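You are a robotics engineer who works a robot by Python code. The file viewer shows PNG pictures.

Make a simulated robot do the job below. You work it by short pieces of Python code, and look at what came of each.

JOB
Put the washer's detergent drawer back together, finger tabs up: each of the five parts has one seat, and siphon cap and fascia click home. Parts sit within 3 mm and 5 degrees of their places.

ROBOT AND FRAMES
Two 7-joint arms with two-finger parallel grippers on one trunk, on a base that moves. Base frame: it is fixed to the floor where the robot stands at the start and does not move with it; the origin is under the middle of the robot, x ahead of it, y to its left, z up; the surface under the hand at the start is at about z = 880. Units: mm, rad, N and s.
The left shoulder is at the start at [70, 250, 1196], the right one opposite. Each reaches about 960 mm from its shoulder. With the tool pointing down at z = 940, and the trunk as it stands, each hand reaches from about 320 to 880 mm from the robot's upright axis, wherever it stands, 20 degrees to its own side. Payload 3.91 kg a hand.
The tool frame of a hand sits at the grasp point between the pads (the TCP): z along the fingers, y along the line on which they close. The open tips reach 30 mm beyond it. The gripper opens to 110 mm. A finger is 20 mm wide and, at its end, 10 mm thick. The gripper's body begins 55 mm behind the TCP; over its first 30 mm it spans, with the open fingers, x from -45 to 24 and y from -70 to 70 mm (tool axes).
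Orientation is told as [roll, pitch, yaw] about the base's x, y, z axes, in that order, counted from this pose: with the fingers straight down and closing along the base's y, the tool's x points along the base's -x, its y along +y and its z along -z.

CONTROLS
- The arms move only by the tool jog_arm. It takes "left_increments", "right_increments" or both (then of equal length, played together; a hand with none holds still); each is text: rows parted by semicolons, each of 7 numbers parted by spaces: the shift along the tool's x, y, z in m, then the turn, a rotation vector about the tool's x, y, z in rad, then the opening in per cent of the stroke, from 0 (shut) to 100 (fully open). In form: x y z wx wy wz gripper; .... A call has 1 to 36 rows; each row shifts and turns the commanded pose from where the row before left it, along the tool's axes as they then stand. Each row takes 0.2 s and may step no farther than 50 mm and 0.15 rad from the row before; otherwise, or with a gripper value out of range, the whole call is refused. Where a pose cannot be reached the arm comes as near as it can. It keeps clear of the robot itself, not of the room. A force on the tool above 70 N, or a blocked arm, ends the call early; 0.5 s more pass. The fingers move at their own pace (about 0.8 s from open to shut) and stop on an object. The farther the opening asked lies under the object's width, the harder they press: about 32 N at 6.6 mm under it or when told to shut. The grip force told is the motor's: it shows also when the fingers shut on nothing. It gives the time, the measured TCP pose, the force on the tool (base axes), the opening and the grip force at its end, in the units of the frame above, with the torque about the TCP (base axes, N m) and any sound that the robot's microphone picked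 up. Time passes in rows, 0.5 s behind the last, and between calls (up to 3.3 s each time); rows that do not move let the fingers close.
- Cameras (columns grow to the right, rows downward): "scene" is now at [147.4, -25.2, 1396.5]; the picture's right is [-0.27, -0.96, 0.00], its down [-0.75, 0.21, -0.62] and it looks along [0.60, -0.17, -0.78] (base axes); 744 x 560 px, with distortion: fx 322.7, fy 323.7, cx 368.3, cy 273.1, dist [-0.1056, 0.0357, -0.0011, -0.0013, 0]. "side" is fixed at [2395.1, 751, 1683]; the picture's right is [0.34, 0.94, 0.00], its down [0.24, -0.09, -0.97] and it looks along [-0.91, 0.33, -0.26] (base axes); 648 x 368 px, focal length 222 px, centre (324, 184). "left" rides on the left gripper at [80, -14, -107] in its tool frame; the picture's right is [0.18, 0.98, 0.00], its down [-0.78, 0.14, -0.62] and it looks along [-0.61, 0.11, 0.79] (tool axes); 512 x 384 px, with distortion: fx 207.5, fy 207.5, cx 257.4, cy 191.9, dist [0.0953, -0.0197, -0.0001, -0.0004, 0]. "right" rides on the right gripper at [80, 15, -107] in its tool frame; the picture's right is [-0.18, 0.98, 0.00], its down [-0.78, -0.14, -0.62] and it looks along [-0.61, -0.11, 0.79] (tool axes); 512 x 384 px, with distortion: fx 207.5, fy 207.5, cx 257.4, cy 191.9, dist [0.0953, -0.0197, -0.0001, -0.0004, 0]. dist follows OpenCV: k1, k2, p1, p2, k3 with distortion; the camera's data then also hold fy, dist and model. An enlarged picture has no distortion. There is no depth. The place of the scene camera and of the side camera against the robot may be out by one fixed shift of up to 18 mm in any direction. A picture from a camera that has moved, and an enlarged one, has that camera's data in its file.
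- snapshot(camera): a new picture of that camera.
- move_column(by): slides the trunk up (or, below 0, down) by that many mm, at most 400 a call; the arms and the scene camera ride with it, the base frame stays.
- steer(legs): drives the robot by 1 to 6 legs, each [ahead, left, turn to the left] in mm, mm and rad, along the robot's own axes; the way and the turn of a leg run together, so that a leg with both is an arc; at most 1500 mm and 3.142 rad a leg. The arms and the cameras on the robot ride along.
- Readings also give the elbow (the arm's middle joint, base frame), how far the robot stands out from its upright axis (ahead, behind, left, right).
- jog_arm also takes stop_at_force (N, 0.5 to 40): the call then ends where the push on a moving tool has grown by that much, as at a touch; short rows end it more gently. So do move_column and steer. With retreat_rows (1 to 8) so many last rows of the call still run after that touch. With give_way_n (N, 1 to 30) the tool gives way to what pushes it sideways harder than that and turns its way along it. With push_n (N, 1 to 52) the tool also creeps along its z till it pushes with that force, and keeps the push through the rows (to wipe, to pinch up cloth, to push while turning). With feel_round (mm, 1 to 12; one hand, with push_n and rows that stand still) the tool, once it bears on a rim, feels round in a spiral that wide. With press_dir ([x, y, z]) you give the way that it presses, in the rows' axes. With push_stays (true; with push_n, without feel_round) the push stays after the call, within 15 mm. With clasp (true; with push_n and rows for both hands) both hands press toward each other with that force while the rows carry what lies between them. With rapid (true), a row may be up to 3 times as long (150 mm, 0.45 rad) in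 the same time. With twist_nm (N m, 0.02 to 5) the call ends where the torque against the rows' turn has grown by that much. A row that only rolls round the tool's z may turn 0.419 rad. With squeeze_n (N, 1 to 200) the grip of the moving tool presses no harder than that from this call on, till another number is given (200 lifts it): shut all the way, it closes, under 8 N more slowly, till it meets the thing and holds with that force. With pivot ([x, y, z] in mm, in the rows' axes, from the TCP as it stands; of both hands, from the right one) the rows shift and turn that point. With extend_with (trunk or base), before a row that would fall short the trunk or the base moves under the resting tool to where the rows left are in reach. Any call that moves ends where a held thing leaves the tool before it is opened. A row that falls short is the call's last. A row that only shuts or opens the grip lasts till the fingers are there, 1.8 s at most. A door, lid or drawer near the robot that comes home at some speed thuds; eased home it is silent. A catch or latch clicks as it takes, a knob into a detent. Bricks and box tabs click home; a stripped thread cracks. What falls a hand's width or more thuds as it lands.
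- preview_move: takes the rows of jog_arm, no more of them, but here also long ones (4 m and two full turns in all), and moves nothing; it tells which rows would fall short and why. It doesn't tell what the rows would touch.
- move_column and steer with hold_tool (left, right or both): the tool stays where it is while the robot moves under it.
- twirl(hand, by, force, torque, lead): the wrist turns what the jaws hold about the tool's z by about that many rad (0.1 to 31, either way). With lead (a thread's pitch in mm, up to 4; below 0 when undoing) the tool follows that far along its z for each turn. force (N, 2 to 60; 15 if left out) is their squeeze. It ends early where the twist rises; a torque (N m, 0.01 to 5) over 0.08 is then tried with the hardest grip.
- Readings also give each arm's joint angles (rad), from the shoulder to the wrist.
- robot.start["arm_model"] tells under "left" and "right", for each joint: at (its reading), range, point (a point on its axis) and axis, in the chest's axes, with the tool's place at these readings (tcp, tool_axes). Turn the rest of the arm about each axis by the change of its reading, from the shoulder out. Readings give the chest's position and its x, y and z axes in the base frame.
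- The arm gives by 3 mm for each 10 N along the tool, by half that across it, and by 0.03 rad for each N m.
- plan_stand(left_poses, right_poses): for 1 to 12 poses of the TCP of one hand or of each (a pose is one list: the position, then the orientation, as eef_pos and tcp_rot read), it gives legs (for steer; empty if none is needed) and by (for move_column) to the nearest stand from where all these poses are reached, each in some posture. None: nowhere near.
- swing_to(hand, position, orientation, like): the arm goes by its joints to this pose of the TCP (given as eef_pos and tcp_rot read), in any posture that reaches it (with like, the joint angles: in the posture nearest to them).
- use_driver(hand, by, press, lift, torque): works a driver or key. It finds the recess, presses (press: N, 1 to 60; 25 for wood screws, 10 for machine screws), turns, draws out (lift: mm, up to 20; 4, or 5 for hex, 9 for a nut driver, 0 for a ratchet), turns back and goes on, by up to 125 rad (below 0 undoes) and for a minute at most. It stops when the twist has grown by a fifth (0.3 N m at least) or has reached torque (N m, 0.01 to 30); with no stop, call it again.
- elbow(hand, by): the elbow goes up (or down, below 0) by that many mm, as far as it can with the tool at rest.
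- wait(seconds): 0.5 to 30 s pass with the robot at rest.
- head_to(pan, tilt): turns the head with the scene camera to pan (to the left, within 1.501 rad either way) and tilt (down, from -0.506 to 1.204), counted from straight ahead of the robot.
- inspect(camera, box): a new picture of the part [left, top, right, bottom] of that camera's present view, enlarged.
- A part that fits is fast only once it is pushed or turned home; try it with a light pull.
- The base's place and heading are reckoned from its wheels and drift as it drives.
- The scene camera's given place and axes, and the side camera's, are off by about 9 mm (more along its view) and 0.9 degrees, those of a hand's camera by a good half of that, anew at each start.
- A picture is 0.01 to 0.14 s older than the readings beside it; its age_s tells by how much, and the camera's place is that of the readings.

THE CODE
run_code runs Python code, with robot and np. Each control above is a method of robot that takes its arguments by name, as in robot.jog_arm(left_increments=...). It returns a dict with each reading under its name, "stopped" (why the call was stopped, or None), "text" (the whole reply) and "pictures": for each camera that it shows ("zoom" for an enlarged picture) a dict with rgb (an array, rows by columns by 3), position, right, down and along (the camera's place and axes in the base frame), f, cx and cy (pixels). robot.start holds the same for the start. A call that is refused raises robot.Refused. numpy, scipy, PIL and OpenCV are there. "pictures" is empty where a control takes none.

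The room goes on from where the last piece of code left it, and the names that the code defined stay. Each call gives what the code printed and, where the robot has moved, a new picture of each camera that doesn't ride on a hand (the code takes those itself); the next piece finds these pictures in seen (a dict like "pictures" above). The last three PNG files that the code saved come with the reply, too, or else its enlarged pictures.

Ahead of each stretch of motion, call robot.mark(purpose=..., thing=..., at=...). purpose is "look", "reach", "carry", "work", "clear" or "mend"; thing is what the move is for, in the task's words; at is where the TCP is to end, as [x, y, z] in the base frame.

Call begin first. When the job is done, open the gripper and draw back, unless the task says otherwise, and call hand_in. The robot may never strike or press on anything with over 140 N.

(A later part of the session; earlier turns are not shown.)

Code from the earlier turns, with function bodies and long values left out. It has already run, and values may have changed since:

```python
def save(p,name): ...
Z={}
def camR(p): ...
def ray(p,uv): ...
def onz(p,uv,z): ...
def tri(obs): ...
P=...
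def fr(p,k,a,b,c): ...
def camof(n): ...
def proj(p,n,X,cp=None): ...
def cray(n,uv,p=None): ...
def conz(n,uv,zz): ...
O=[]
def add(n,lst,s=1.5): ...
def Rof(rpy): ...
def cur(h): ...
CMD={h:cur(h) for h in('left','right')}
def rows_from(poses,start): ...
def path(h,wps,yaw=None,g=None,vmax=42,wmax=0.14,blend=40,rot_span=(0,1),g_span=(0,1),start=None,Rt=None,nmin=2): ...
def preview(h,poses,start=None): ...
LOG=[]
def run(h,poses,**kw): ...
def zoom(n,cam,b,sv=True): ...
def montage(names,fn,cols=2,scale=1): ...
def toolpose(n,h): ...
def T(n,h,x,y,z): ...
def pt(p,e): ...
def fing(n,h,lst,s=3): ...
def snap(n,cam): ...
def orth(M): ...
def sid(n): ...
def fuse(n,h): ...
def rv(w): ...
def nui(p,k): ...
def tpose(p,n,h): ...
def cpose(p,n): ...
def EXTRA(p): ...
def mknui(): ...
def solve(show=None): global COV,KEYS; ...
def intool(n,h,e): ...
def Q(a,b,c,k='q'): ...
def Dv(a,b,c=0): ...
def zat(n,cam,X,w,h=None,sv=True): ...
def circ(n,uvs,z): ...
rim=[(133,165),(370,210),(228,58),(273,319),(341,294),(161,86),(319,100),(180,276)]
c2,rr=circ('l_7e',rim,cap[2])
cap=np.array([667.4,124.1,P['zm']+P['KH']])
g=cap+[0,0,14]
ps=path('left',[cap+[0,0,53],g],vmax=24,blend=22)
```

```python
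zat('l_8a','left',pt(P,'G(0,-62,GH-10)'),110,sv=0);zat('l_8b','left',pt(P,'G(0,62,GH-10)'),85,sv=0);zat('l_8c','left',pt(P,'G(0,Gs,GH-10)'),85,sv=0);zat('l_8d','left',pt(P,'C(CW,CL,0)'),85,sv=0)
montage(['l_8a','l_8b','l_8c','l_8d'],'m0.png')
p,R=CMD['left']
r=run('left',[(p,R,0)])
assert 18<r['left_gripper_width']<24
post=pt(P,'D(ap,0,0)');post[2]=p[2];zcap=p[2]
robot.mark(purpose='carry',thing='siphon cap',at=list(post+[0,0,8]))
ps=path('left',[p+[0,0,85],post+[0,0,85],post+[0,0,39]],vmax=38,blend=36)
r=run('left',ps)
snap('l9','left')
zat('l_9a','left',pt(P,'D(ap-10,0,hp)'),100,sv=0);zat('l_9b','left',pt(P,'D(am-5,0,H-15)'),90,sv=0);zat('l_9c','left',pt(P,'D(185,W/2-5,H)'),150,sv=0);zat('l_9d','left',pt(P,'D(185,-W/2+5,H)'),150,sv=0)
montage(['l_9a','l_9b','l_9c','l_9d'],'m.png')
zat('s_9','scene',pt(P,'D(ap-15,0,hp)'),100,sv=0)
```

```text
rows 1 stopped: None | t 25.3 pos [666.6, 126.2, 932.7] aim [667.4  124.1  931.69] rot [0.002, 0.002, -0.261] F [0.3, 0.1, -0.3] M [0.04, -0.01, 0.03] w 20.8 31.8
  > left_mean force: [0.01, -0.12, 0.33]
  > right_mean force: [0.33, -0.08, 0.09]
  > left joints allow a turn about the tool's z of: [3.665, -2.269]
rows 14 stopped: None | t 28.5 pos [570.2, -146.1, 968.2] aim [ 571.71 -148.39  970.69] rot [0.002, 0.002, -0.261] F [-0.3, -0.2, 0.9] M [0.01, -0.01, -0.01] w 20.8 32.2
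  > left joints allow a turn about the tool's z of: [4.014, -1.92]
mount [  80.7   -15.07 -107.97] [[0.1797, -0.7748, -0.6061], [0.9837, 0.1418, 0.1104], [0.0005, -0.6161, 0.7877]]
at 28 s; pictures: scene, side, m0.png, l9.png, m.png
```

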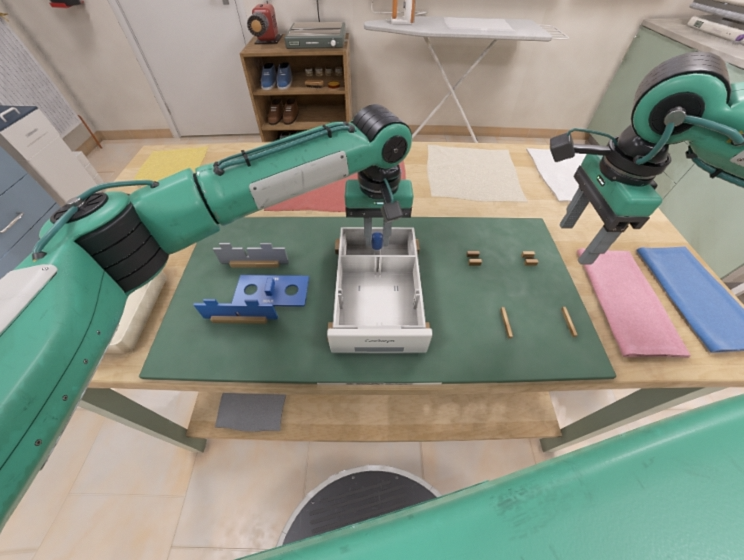

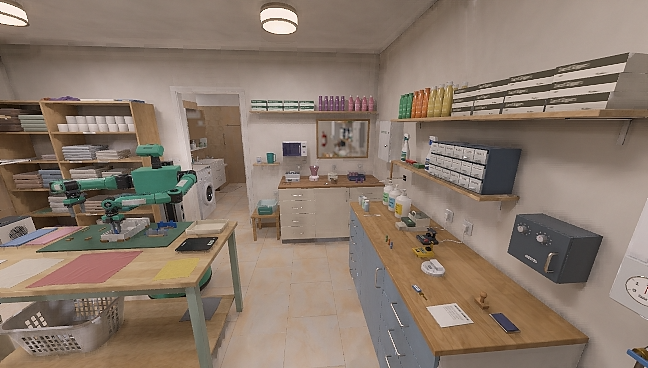

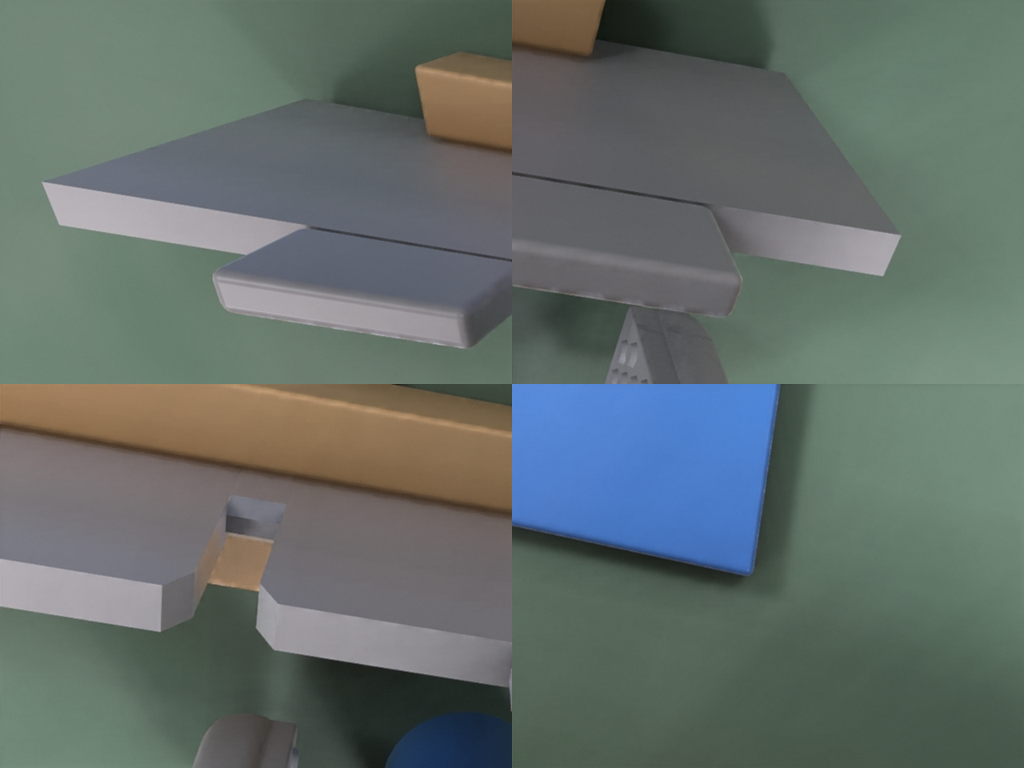

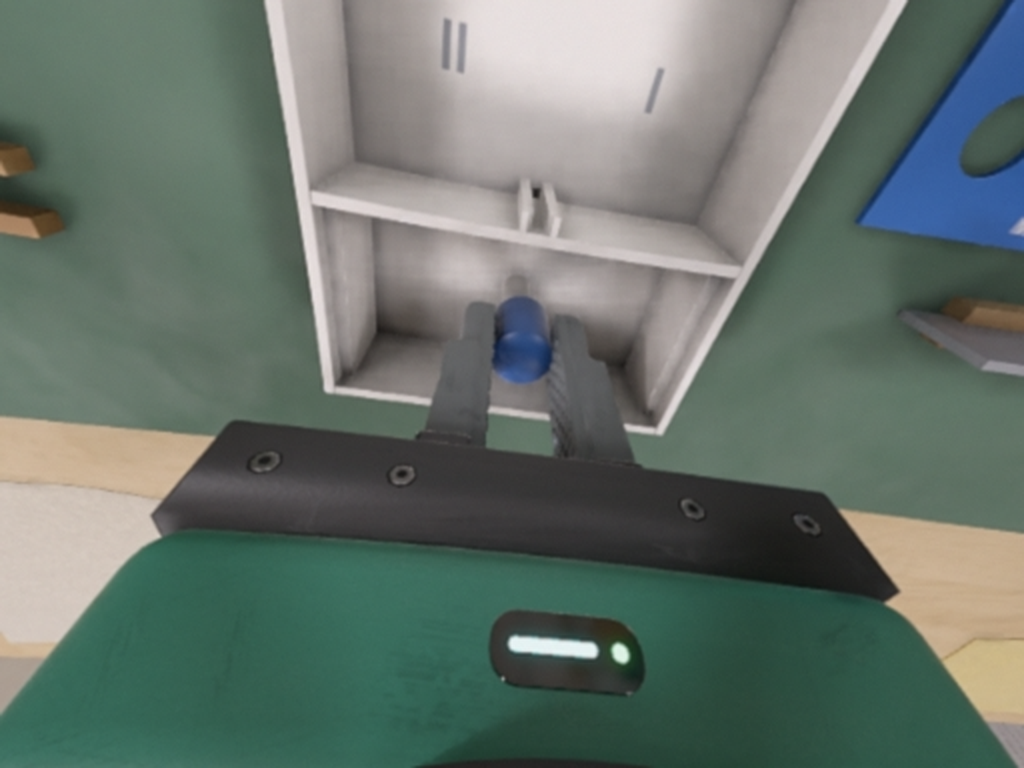

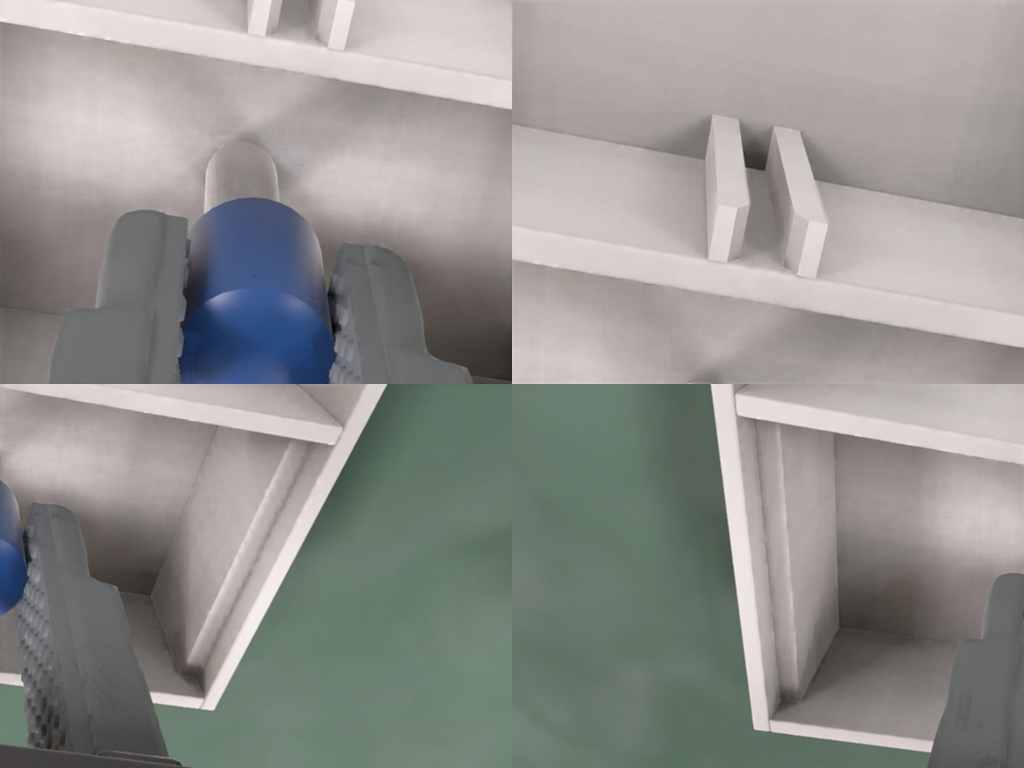

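```python
add('l_8a',[('G(-Gth,-GL,GH)',(42,182)),('G(Gth,-GL,GH)',(59,224))],2)
add('l_8b',[('G(-Gth,GL,GH)',(388,235)),('G(Gth,GL,GH)',(371,275))],2)
P.update(Gsw=4.5)
add('l_8c',[('G(-Gth,Gs-Gsw,GH)',(162,200)),('G(Gth,Gs-Gsw,GH)',(161,247)),('G(-Gth,Gs+Gsw,GH)',(280,219)),('G(Gth,Gs+Gsw,GH)',(275,265))],2)
add('l_8d',[('C(CW,CL,Cth)',(242,193))],2)
c3,rr=circ('l_8',[(164,193),(324,193),(243,127),(243,261)],P['zm']+P['KH']);print(c3,rr)
add('l_8',[('V(Jx,Jy,zm+KH)',proj(P,'l_8',c3))],1.5)
add('l_9b',[('D(am-gd,-gw,H)',(205,204)),('D(am-gd,gw,H)',(316,223)),('D(am,-gw,H)',(197,260)),('D(am,gw,H)',(304,278)),('D(am-gd,-gw,fl)',(200,114)),('D(am-gd,gw,fl)',(288,129))],2)
add('l_9c',[('D(L,W/2,H)',(215,326)),('D(am,W/2-t,H)',(343,43)),('D(am+t,W/2-t,H)',(334,60))],1.5)
add('l_9d',[('D(L,-W/2,H)',(241,346)),('D(am,-W/2+t,H)',(222,9)),('D(am+t,-W/2+t,H)',(225,32))],1.5)
zat('l_9e','left',CMD['left'][0]-[0,0,14],100,sv=0);zat('l_9f','left',pt(P,'D(aI,0,fl)'),140,sv=0)
zat('l_9g','left',pt(P,'C(CW+20,-CL,10)'),120,sv=0)
montage(['l_9e','l_9f','l_9g'],'m.png');save(Z['s_9'],'s_9.png')
```

```text
[667.32 123.75 917.69] 11.044489923526775
at 28 s; pictures: m.png, s_9.png
```

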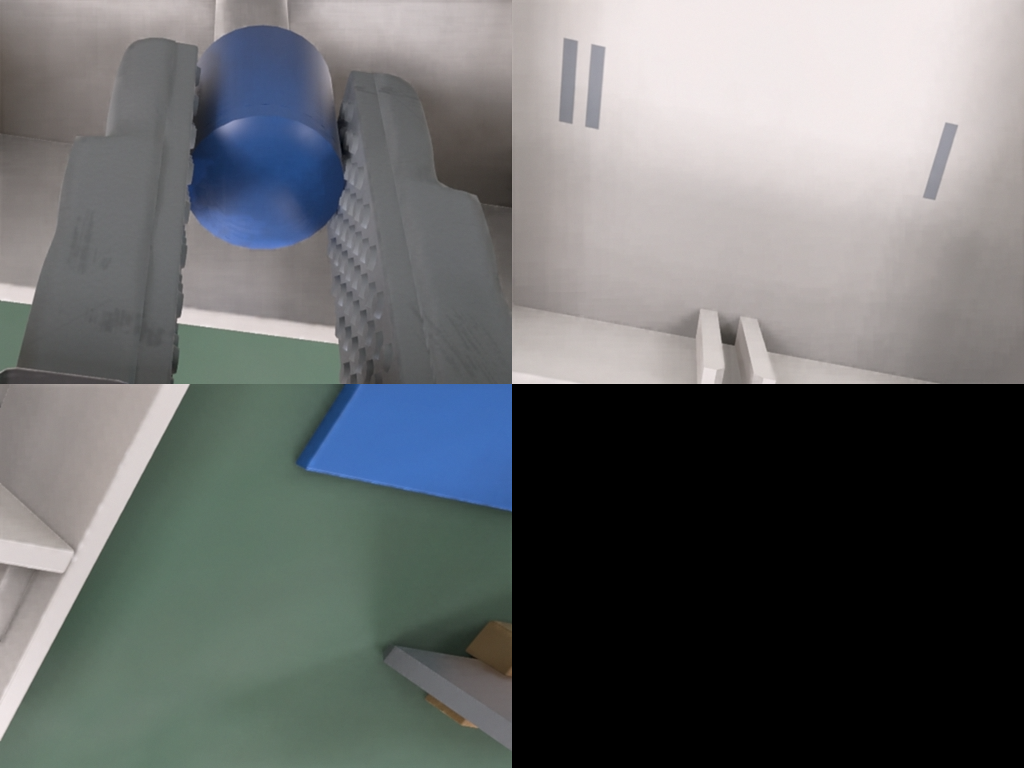

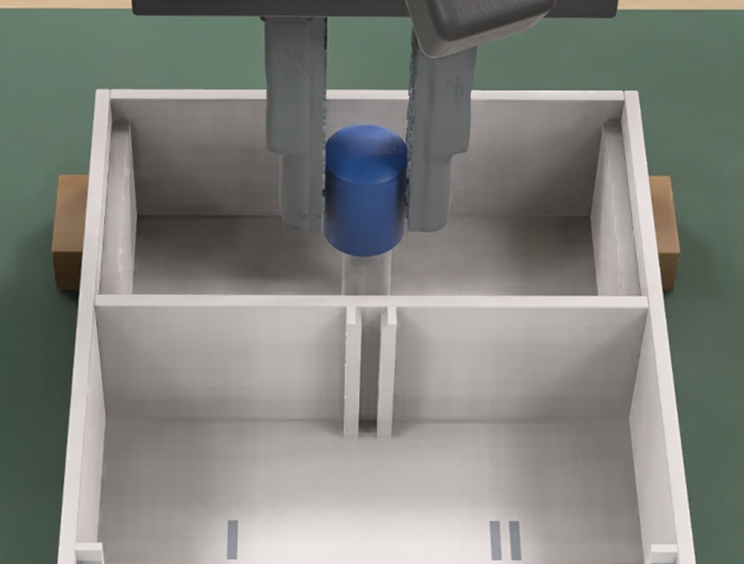

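```python
add('l_9f',[('D(aI,-bI,fl)',(70.5,84.5)),('D(aI,bI,fl)',(428.5,162))],1.2)
add('l_9g',[('C(CW,-CL,Cth)',(306,87)),('G(-Gth,-GL,GH)',(396,261)),('G(Gth,-GL,GH)',(383,277))],2)
add('s_9',[('D(L,W/2,H)',(96,89)),('D(L,-W/2,H)',(637,91)),('D(am,W/2-t,H)',(95,306)),('D(am,-W/2+t,H)',(648,308)),('D(aI,bI,fl)',(232,540)),('D(aI,-bI,fl)',(505.5,541)),('D(am-gd,gw,fl)',(344,437)),('D(am-gd,-gw,fl)',(391,437))])
P.update(ka=188,kb=0,kc=63)
c4,rr=circ('l_9e',[(189,183),(343,183),(266,116),(266,249)],P['zm']+63.5);print(c4,rr)
add('l_9e',[('D(ka,kb,kc)',proj(P,'l_9e',c4))],1.5)
add('s_9',[('D(ka,kb,kc)',(366,154))],1.5)
fing('l_9e','left',[(1,-1,(198,46)),(1,1,(351,71))],3)
fing('s_9','left',[(1,1,(321,231)),(1,-1,(409,232))],2)
solve(show='zm|D|G|J|K|left|f|k|C|ap|hp|am|L|W|t$|H')
print(tpose(P,'l_9e','left')[0],CMD['left'][0]); print(intool('l_9e','left','D(ka,kb,kc)'),intool('l_9e','left','D(ap,0,hp)'),intool('l_8','left','V(Jx,Jy,zm+KH)'))
```

```text
[ 571.25 -146.54  955.59] 10.795148891997824
cost 7308.392386311382 258
zm=892.23(0.7); Dx=389.69(0.3); Dy=-100.32(0.3); Dt=-14.72(0.1); L=227.26(0.4); W=147.45(0.3); H=49.38(0.3); t=4.00(0.1); am=148.56(0.3); fl=4.00(0.4); ap=187.65(0.9); hp=31.79(1.0); Gx=622.39(0.4); Gy=99.01(0.3); Gt=-14.64(0.1); GL=72.02(0.1); GH=43.74(0.3); Gth=2.01(0.1); Gs=7.25(0.1); Gt1=43.89(0.3); Gt2=-37.01(0.3); Gtw=10.90(0.2); Gth2=13.65(0.4); Cx=544.09(0.4); Cy=70.22(0.3); Ct=-15.27(0.2); CL=69.11(0.2); CW=34.52(0.2); Cth=2.83(0.4); Ckl=15.17(0.2); Ckw=5.60(0.2); Ckh=20.32(0.5); Cho=39.97(0.4); Kx=723.01(0.8); Ky=171.98(0.5); KH=24.84(0.5); left0=-3.80(0.3); left1=1.91(0.5); left2=-1.98(0.6); left3=8.35(2.2); left4=3.71(1.8); left5=5.68(1.2); fw=9.63(0.1); fz=30.11(0.5); fo=0.78(0.1); Jx=667.45(0.5); Jy=123.92(0.4); Gsw=4.86(0.1); ka=186.65(1.1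); kb=1.23(0.3); kc=65.49(1.5)
  out side_lp V(mx,my,zm) [-1.62 -6.02]
  out r_3a D(0,W/2,H) [2.34 9.42]
  out l_9c D(L,W/2,H) [-2.68 -2.13]
  out l_9f D(aI,bI,fl) [-3.13 -0.16]
  out l_9g C(CW,-CL,Cth) [-11.77  -0.69]
  out l_9g G(-Gth,-GL,GH) [135.15 103.94]
  out l_9g G(Gth,-GL,GH) [131.91 104.86]
[ 569.86 -146.47  969.8 ] [ 571.71 -148.39  970.69]
[-0.66  0.06 12.08] [-1.63 -1.24 45.78] [-1.08 -1.4  13.29]
at 28 s; pictures: none, as the robot has not moved
```

```python
O[:]=[o for o in O if o[0]!='l_9g' and not(o[0]=='r_3a' and o[1]=='D(0,W/2,H)')]
solve(show='zm|D|left|k|ap|hp')
d=intool('l_9e','left','D(ap,0,hp)')-intool('l_9e','left','D(ka,kb,kc)');print(d)
assert np.hypot(d[0],d[1])<2.5
p,R=CMD['left']
q=p+R@np.array([d[0],d[1],0])
ps=[(q+[0,0,-k],R,0) for k in(2,5,8,11,15,19,23,26,28.5,30.5,32)]
r=run('left',ps,stop_at_force=9)
zat('l_10','left',CMD['left'][0]-[0,0,30],130,sv=1)
zat('s_10','scene',pt(P,'D(ap-15,0,hp)'),100,sv=1);print(fuse('l_10','left')[0])
```

```text
cost 68.20620222148614 254
zm=892.15(0.7); Dx=389.88(0.3); Dy=-100.49(0.3); Dt=-14.75(0.1); ap=187.96(0.9); hp=31.18(1.1); left0=-2.66(0.4); left1=2.08(0.5); left2=-1.39(0.6); left3=10.05(2.2); left4=-2.89(2.0); left5=3.48(1.3); ka=186.15(1.2); kb=1.27(0.3); kc=65.61(1.6)
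[-1.8  -1.3  34.43]
rows 11 stopped: None | t 30.9 pos [571.6, -147.1, 939.4] aim [ 573.11 -150.1   938.69] rot [0.002, 0.002, -0.261] F [-1.4, 0.6, 4.4] M [0.0, -0.04, 0.04] w 20.8 32.4
  > left joints allow a turn about the tool's z of: [4.014, -1.92]
[ 571.7  -148.01  940.13]
at 31 s; pictures: scene, side, l_10.png, s_10.png
```

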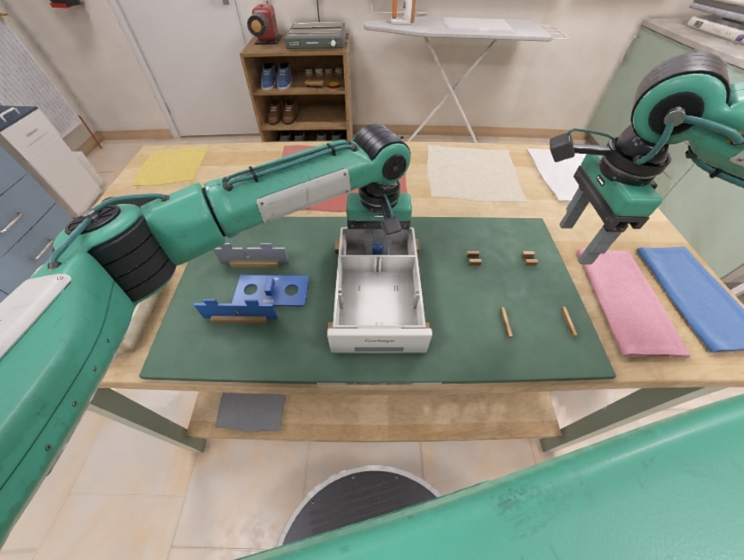

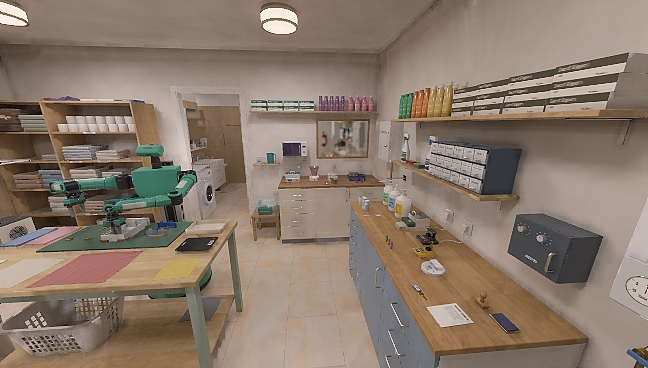

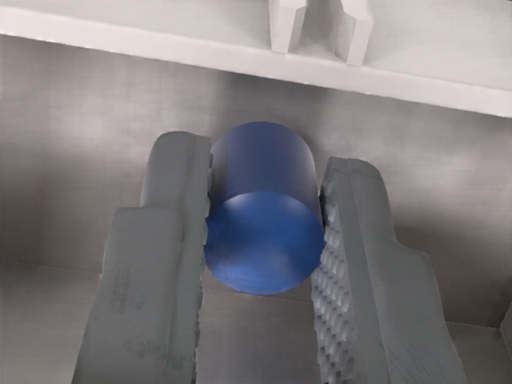

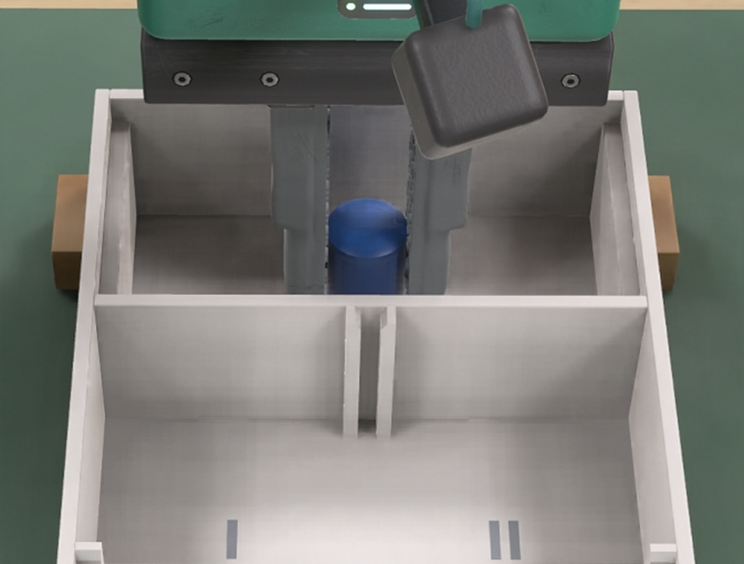

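```python
p,R=CMD['left']
robot.mark(purpose='work',thing='siphon cap',at=list(p))
r=run('left',[(p+[0,0,-d],R,0) for d in(1.4,2.8,4.2)])
zat('s_11','scene',pt(P,'D(ap-15,0,hp)'),100,sv=1);zat('l_11','left',CMD['left'][0]-[0,0,30],130,sv=0);print(fuse('l_11','left')[0])
```

```text
rows 3 stopped: None | t 31.7 pos [570.7, -147.4, 937.4] aim [ 573.11 -150.1   934.49] rot [0.002, 0.0, -0.262] F [-2.6, 2.0, 12.1] M [0.1, 0.05, 0.02] w 20.8 31.9
  > left joints allow a turn about the tool's z of: [4.014, -1.92]
  > heard: snap
[ 570.87 -147.96  938.34]
at 32 s; pictures: scene, side, s_11.png
```

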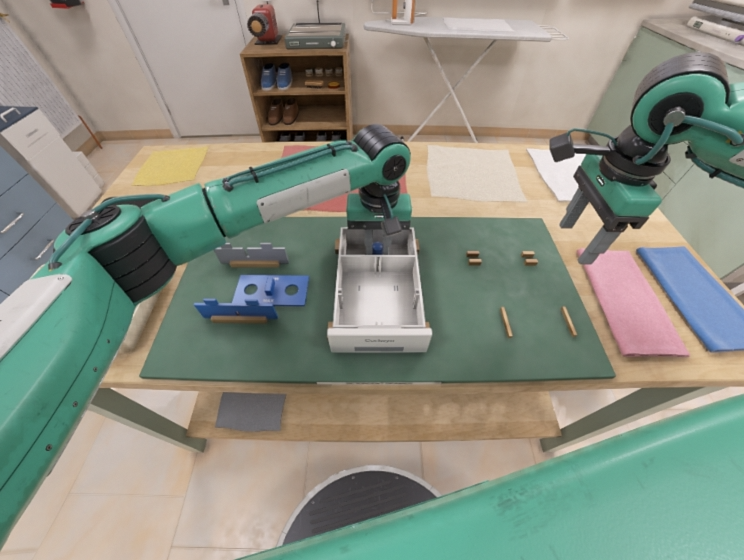

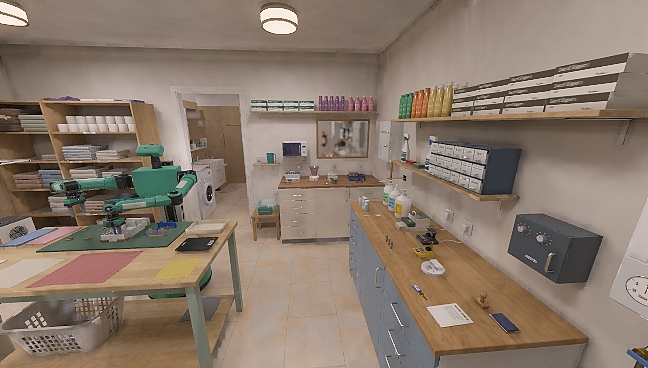

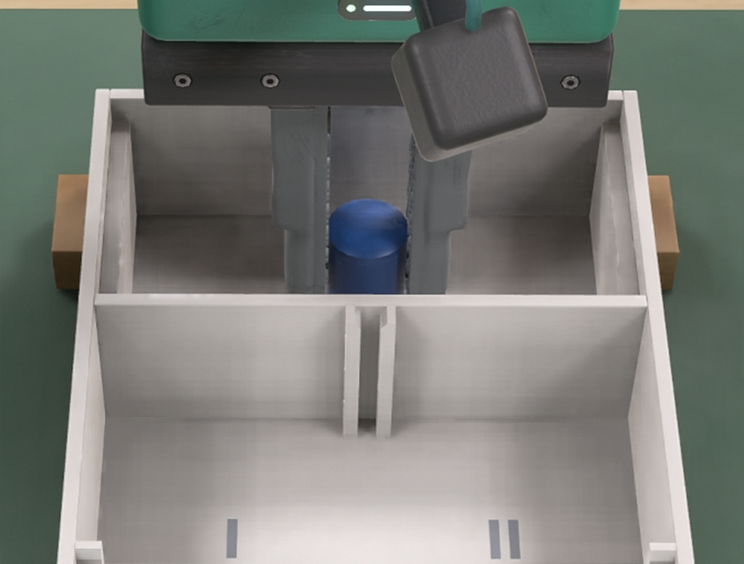

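```python
p,R=CMD['left']
r=run('left',[(p+[-0.3,0.2,d],R,0) for d in(2.5,4.2,5.2)])
zat('s_12','scene',pt(P,'D(ap-15,0,hp)'),100,sv=1)
zat('s_12c','scene',pt(P,'C(0,10,15)'),125,sv=1);
```

```text
rows 3 stopped: None | t 32.4 pos [570.8, -147.4, 937.4] aim [ 572.81 -149.9   939.69] rot [0.002, 0.002, -0.262] F [-2.3, -0.3, 0.7] M [0.01, 0.02, -0.04] w 20.8 32.3
  > left joints allow a turn about the tool's z of: [4.014, -1.92]
at 32 s; pictures: scene, side, s_12.png, s_12c.png
```

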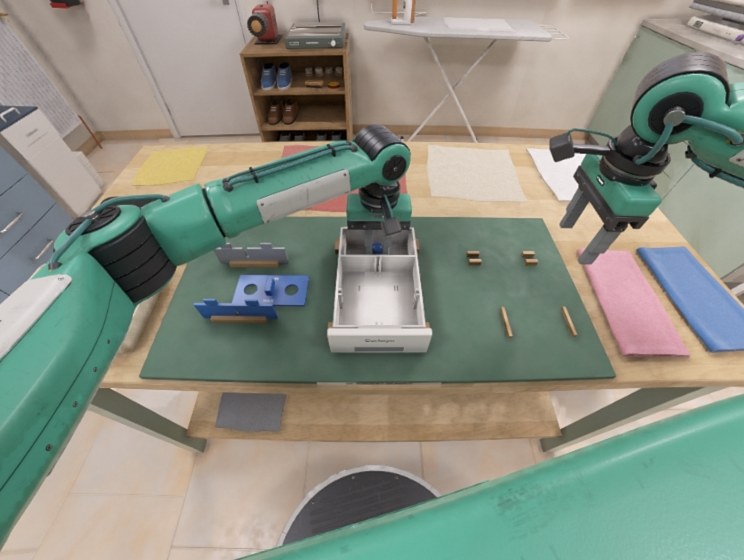

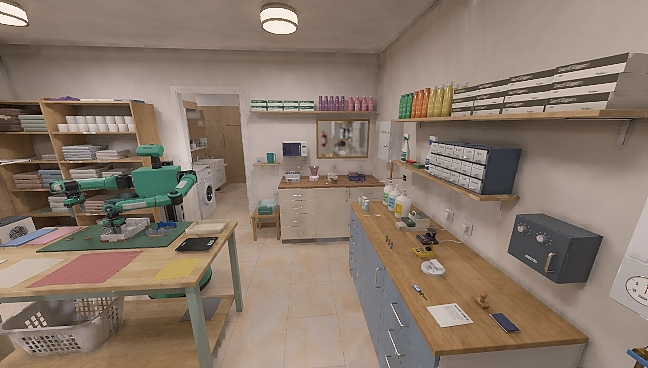

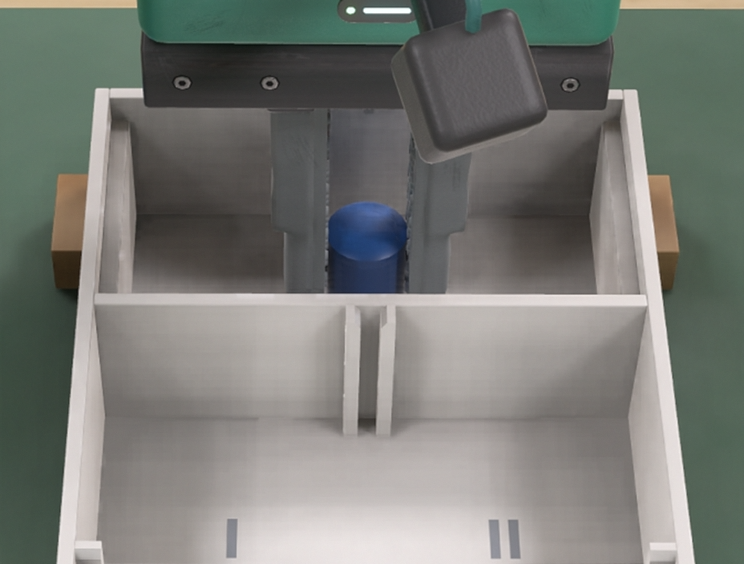

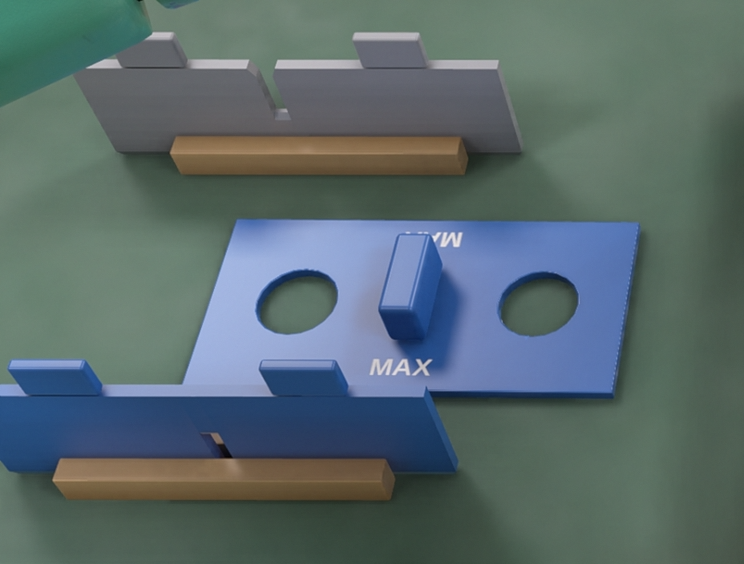

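```python
p,R=CMD['left']
r=run('left',[(p+[-0.3,0,1.1],R,0)])
zat('s_13','scene',pt(P,'D(ap-15,0,hp)'),100,sv=1)
zat('l_13','left',CMD['left'][0]-[0,0,30],130,sv=0);print(fuse('l_13','left')[0])
```

```text
rows 1 stopped: None | t 32.8 pos [571.0, -147.1, 937.4] aim [ 572.51 -149.9   940.79] rot [0.002, 0.003, -0.261] F [-2.2, -0.7, -1.4] M [0.03, -0.02, 0.05] w 20.8 31.8
  > left joints allow a turn about the tool's z of: [4.014, -1.92]
[ 571.47 -148.11  938.31]
at 33 s; pictures: scene, side, s_13.png
```

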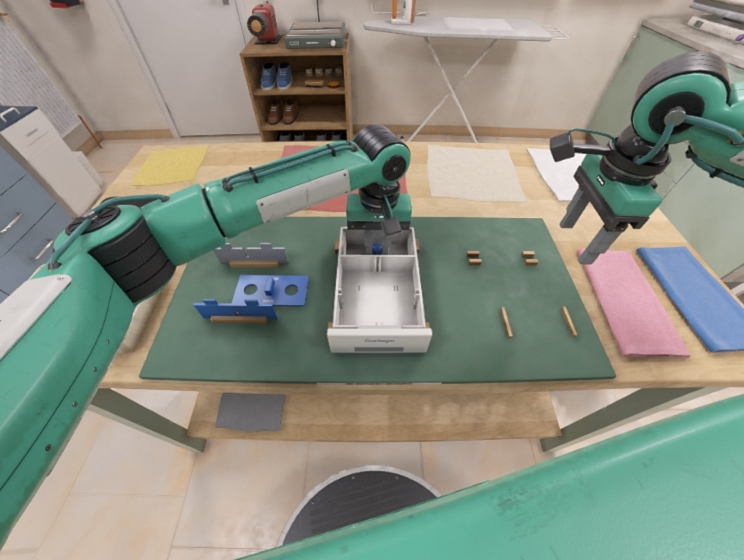

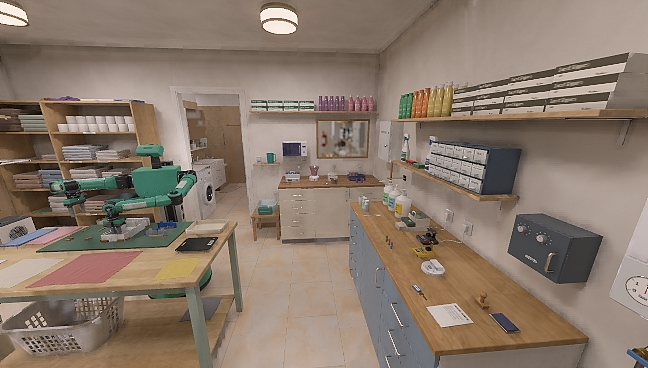

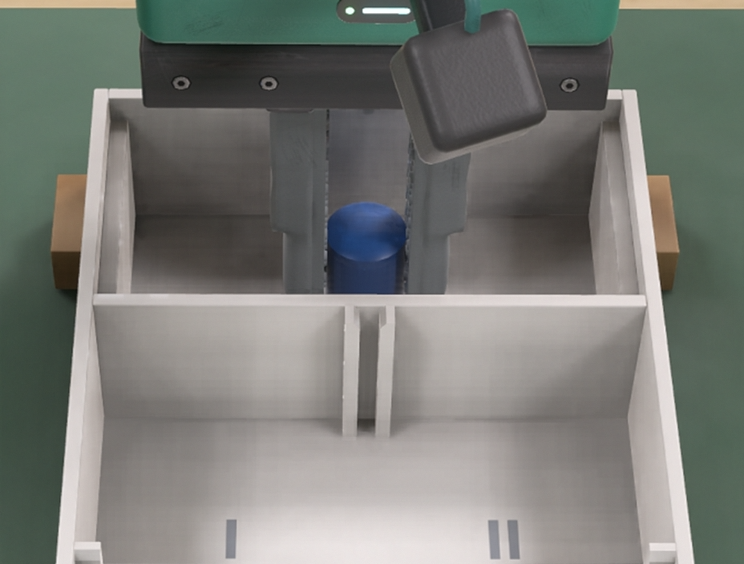

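```python
p,R=CMD['left']
robot.mark(purpose='clear',thing='siphon cap',at=list(p))
r=run('left',[(p+[0,0,-0.7],R,34)])
p,R=CMD['left']
OFF=np.array([1.3,-1.4,0.8])
k=pt(P,'C(0,0,Ckh)')+OFF
robot.mark(purpose='reach',thing='MAX insert',at=list(k+[0,0,15]))
ps=path('left',[p+[0,0,68],k+[0,0,92],k+[0,0,44]],yaw=P['Ct'],g=30,g_span=(0.3,1),vmax=38,blend=34)
r=run('left',ps)
snap('l14','left')
zat('l_14a','left',pt(P,'C(0,0,Ckh)'),100,sv=0);zat('l_14b','left',pt(P,'C(0,CL-15,0)'),150,sv=0);zat('l_14c','left',pt(P,'C(0,-CL+15,0)'),150,sv=0);zat('l_14d','left',pt(P,'B(0,-20,BH)'),190,sv=0)
montage(['l_14a','l_14b','l_14c','l_14d'],'m.png')
zat('s_14','scene',pt(P,'D(ap-15,0,hp)'),100,sv=1);
```

```text
rows 1 stopped: None | t 33.8 pos [571.2, -147.3, 937.8] aim [ 572.51 -149.9   940.09] rot [0.003, 0.003, -0.261] F [-0.4, -0.2, -0.1] M [-0.05, -0.02, -0.02] w 37.1 0.0
  > left joints allow a turn about the tool's z of: [4.014, -1.92]
rows 11 stopped: None | t 36.4 pos [543.9, 69.0, 957.5] aim [545.57  68.72 957.23] rot [0.0, 0.001, -0.269] F [-0.8, -0.1, -0.5] M [-0.02, 0.0, 0.03] w 33.8 0.0
  > left joints allow a turn about the tool's z of: [4.014, -2.094]
mount [  79.87  -12.45 -105.82] [[0.178, -0.7746, -0.6069], [0.984, 0.1415, 0.1081], [0.0022, -0.6165, 0.7874]]
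at 36 s; pictures: scene, side, l14.png, m.png, s_14.png
```

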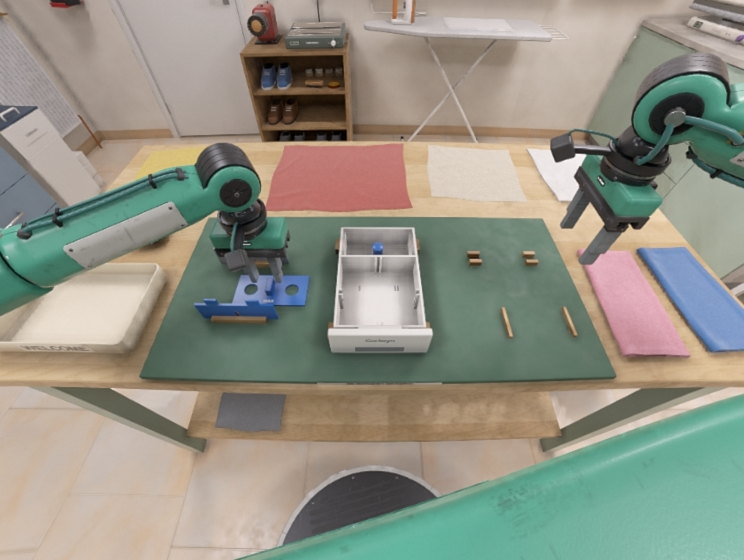

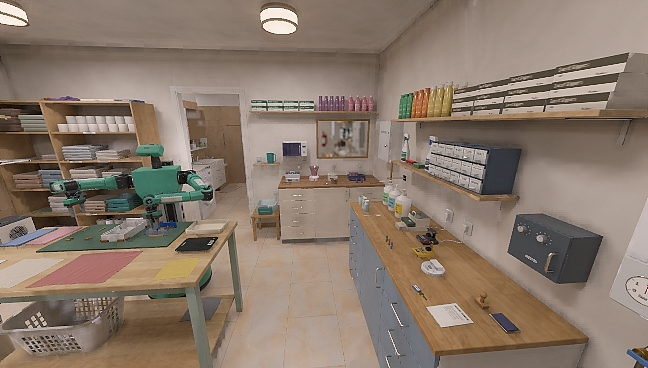

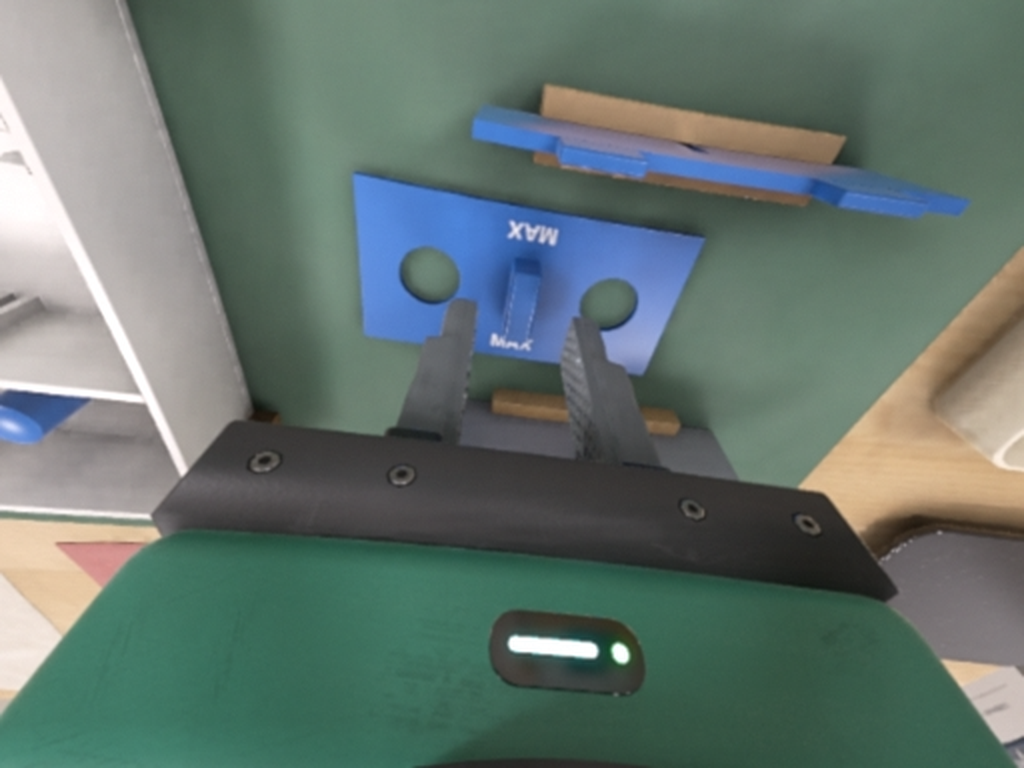

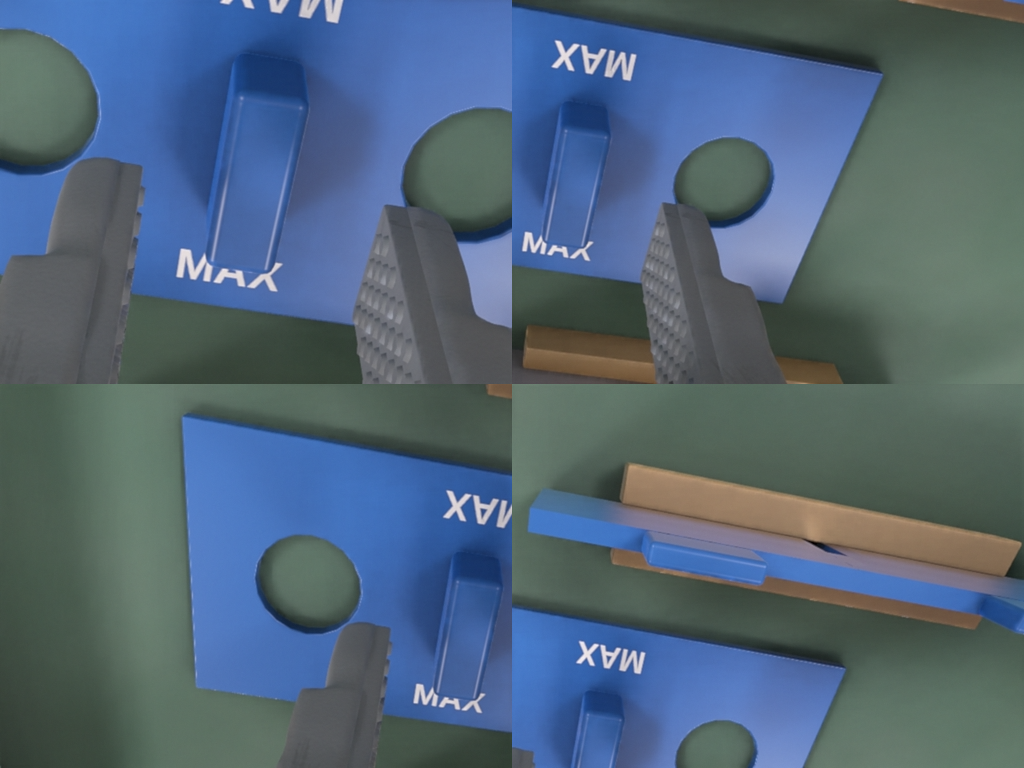

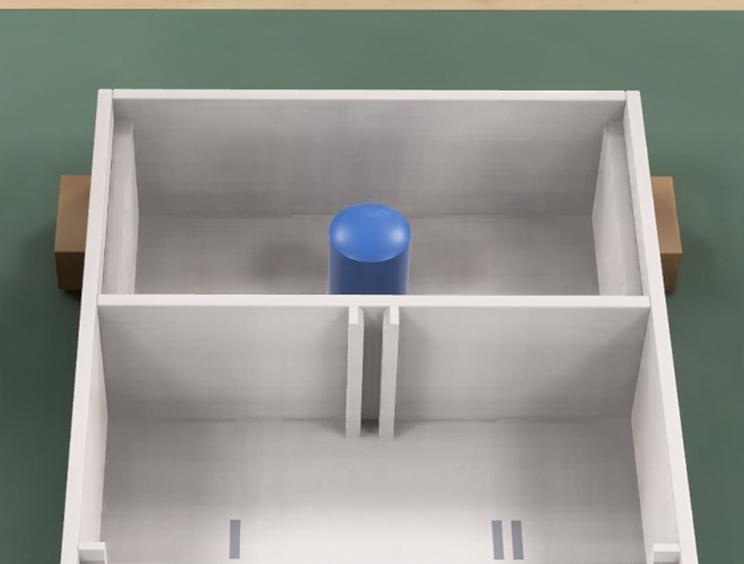

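```python
add('l_14b',[('C(-CW,CL,Cth)',(370,73)),('C(CW,CL,Cth)',(269,304))],1.5)
add('l_14c',[('C(-CW,-CL,Cth)',(181,33)),('C(CW,-CL,Cth)',(195,303))],1.5)
add('l_14d',[('B(-Bth,-BL,BH)',(19,122)),('B(Bth,-BL,BH)',(16,148))],1.5)
fing('l_14a','left',[(1,-1,(141,166)),(1,1,(384,205))],3)
solve(show='zm|C|B|left')
tp=tpose(P,'l_14a','left');print(tp[0],CMD['left'][0])
d=intool('l_14a','left','C(0,0,Cth)');e=intool('l_14a','left','C(0,100,Cth)')-d;print(d,e,intool('l_14a','left','C(100,0,Cth)')-d)
assert np.hypot(d[0],d[1])<4 and 58<d[2]<65
p,R=CMD['left']
g=p+R@np.array([d[0],d[1],d[2]-33])
ps=path('left',[g],g=24,vmax=14)
ps+=[(ps[-1][0],ps[-1][1],0)]
r=run('left',ps)
snap('l15','left')
```

```text
cost 72.97096894430146 262
zm=892.11(0.7); Bx=496.03(0.4); By=129.86(0.4); Bt=-14.85(0.2); BL=69.44(0.2); BH=44.48(0.5); Bth=1.96(0.1); Bt1=35.88(0.2); Btw=11.28(0.2); Bth2=13.00(0.5); Cx=544.18(0.4); Cy=70.12(0.3); Ct=-15.16(0.1); CL=69.14(0.2); CW=34.58(0.2); Cth=2.30(0.4); Ckl=15.16(0.2); Ckw=5.61(0.2); Ckh=20.15(0.5); Cho=40.03(0.4); left0=-2.75(0.3); left1=2.18(0.5); left2=-1.40(0.6); left3=10.66(2.1); left4=-2.15(1.9); left5=3.45(1.3)
[545.03  69.76 957.33] [545.57  68.72 957.23]
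[ 1.04  0.22 62.92] [  0.37 100.    -0.16] [-100.      0.37    0.21]
rows 4 stopped: None | t 37.9 pos [543.9, 72.2, 926.9] aim [544.62  69.21 927.31] rot [0.001, 0.005, -0.27] F [-0.3, 0.1, -0.3] M [0.01, 0.0, -0.03] w 10.6 32.0
  > left joints allow a turn about the tool's z of: [4.014, -2.094]
mount [  80.44  -15.99 -107.32] [[0.1797, -0.7756, -0.6051], [0.9837, 0.1401, 0.1126], [-0.0025, -0.6155, 0.7882]]
at 38 s; pictures: scene, side, l15.png
```

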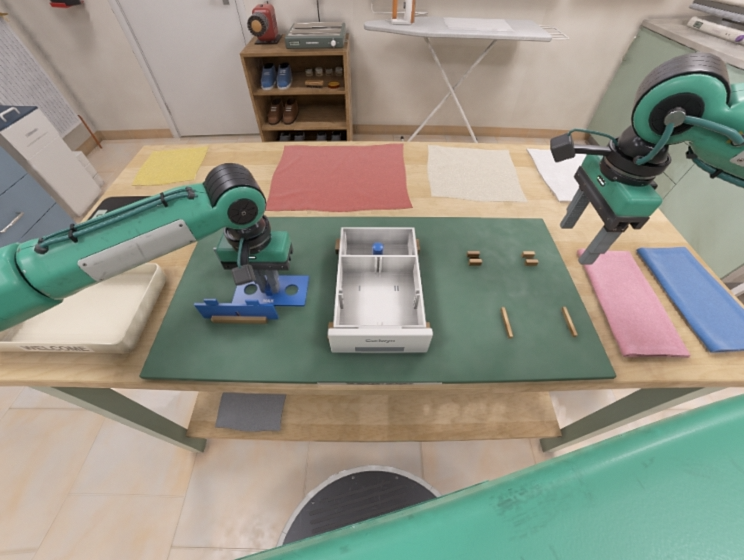

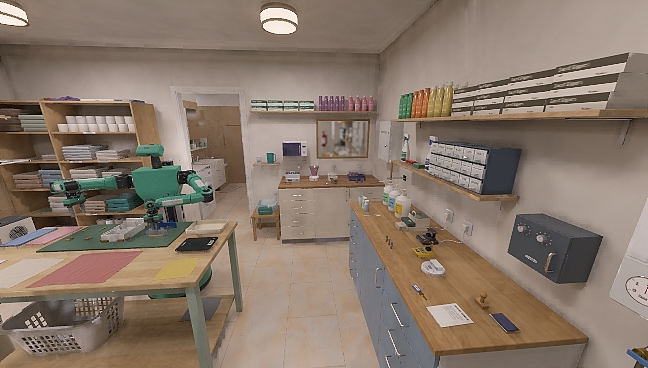

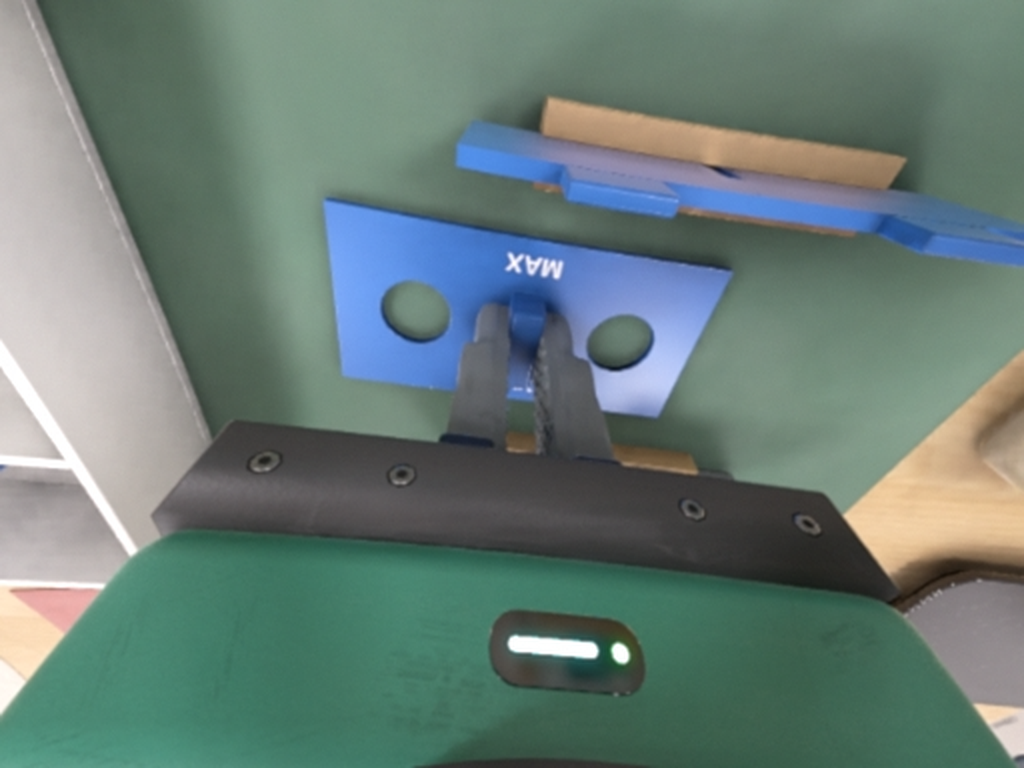

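```python
p,R=CMD['left'];zc=p[2]
tg=pt(P,'D((am+L)/2,0,0)')+np.array([0.6,-1.4,0]);tg[2]=zc
robot.mark(purpose='carry',thing='MAX insert',at=list(tg+[0,0,39]))
ps=path('left',[p+[0,0,88],tg+[0,0,88],tg+[0,0,55]],yaw=P['Dt']+0.002,vmax=36,blend=30)
r=run('left',ps)
snap('l16','left')
for s,(a,b) in zip('abcd',[('am','-W/2'),('am','W/2'),('L','-W/2'),('L','W/2')]):
    zat('l_16'+s,'left',pt(P,f'D({a},{b}*0.95,H)'),64,sv=0)
montage(['l_16'+s for s in 'abcd'],'m.png')
zat('s_16','scene',pt(P,'D(ap-15,0,hp)'),100,sv=1);
```

```text
rows 12 stopped: None | t 40.8 pos [570.3, -146.5, 982.4] aim [ 572.22 -149.79  982.31] rot [0.003, 0.006, -0.261] F [-0.4, 0.0, -0.1] M [0.03, -0.01, 0.01] w 10.6 32.2
  > left joints allow a turn about the tool's z of: [4.014, -1.92]
mount [  78.2   -14.7  -107.38] [[0.1792, -0.7754, -0.6056], [0.9838, 0.143, 0.1081], [0.0028, -0.6151, 0.7884]]
at 41 s; pictures: scene, side, l16.png, m.png, s_16.png
```

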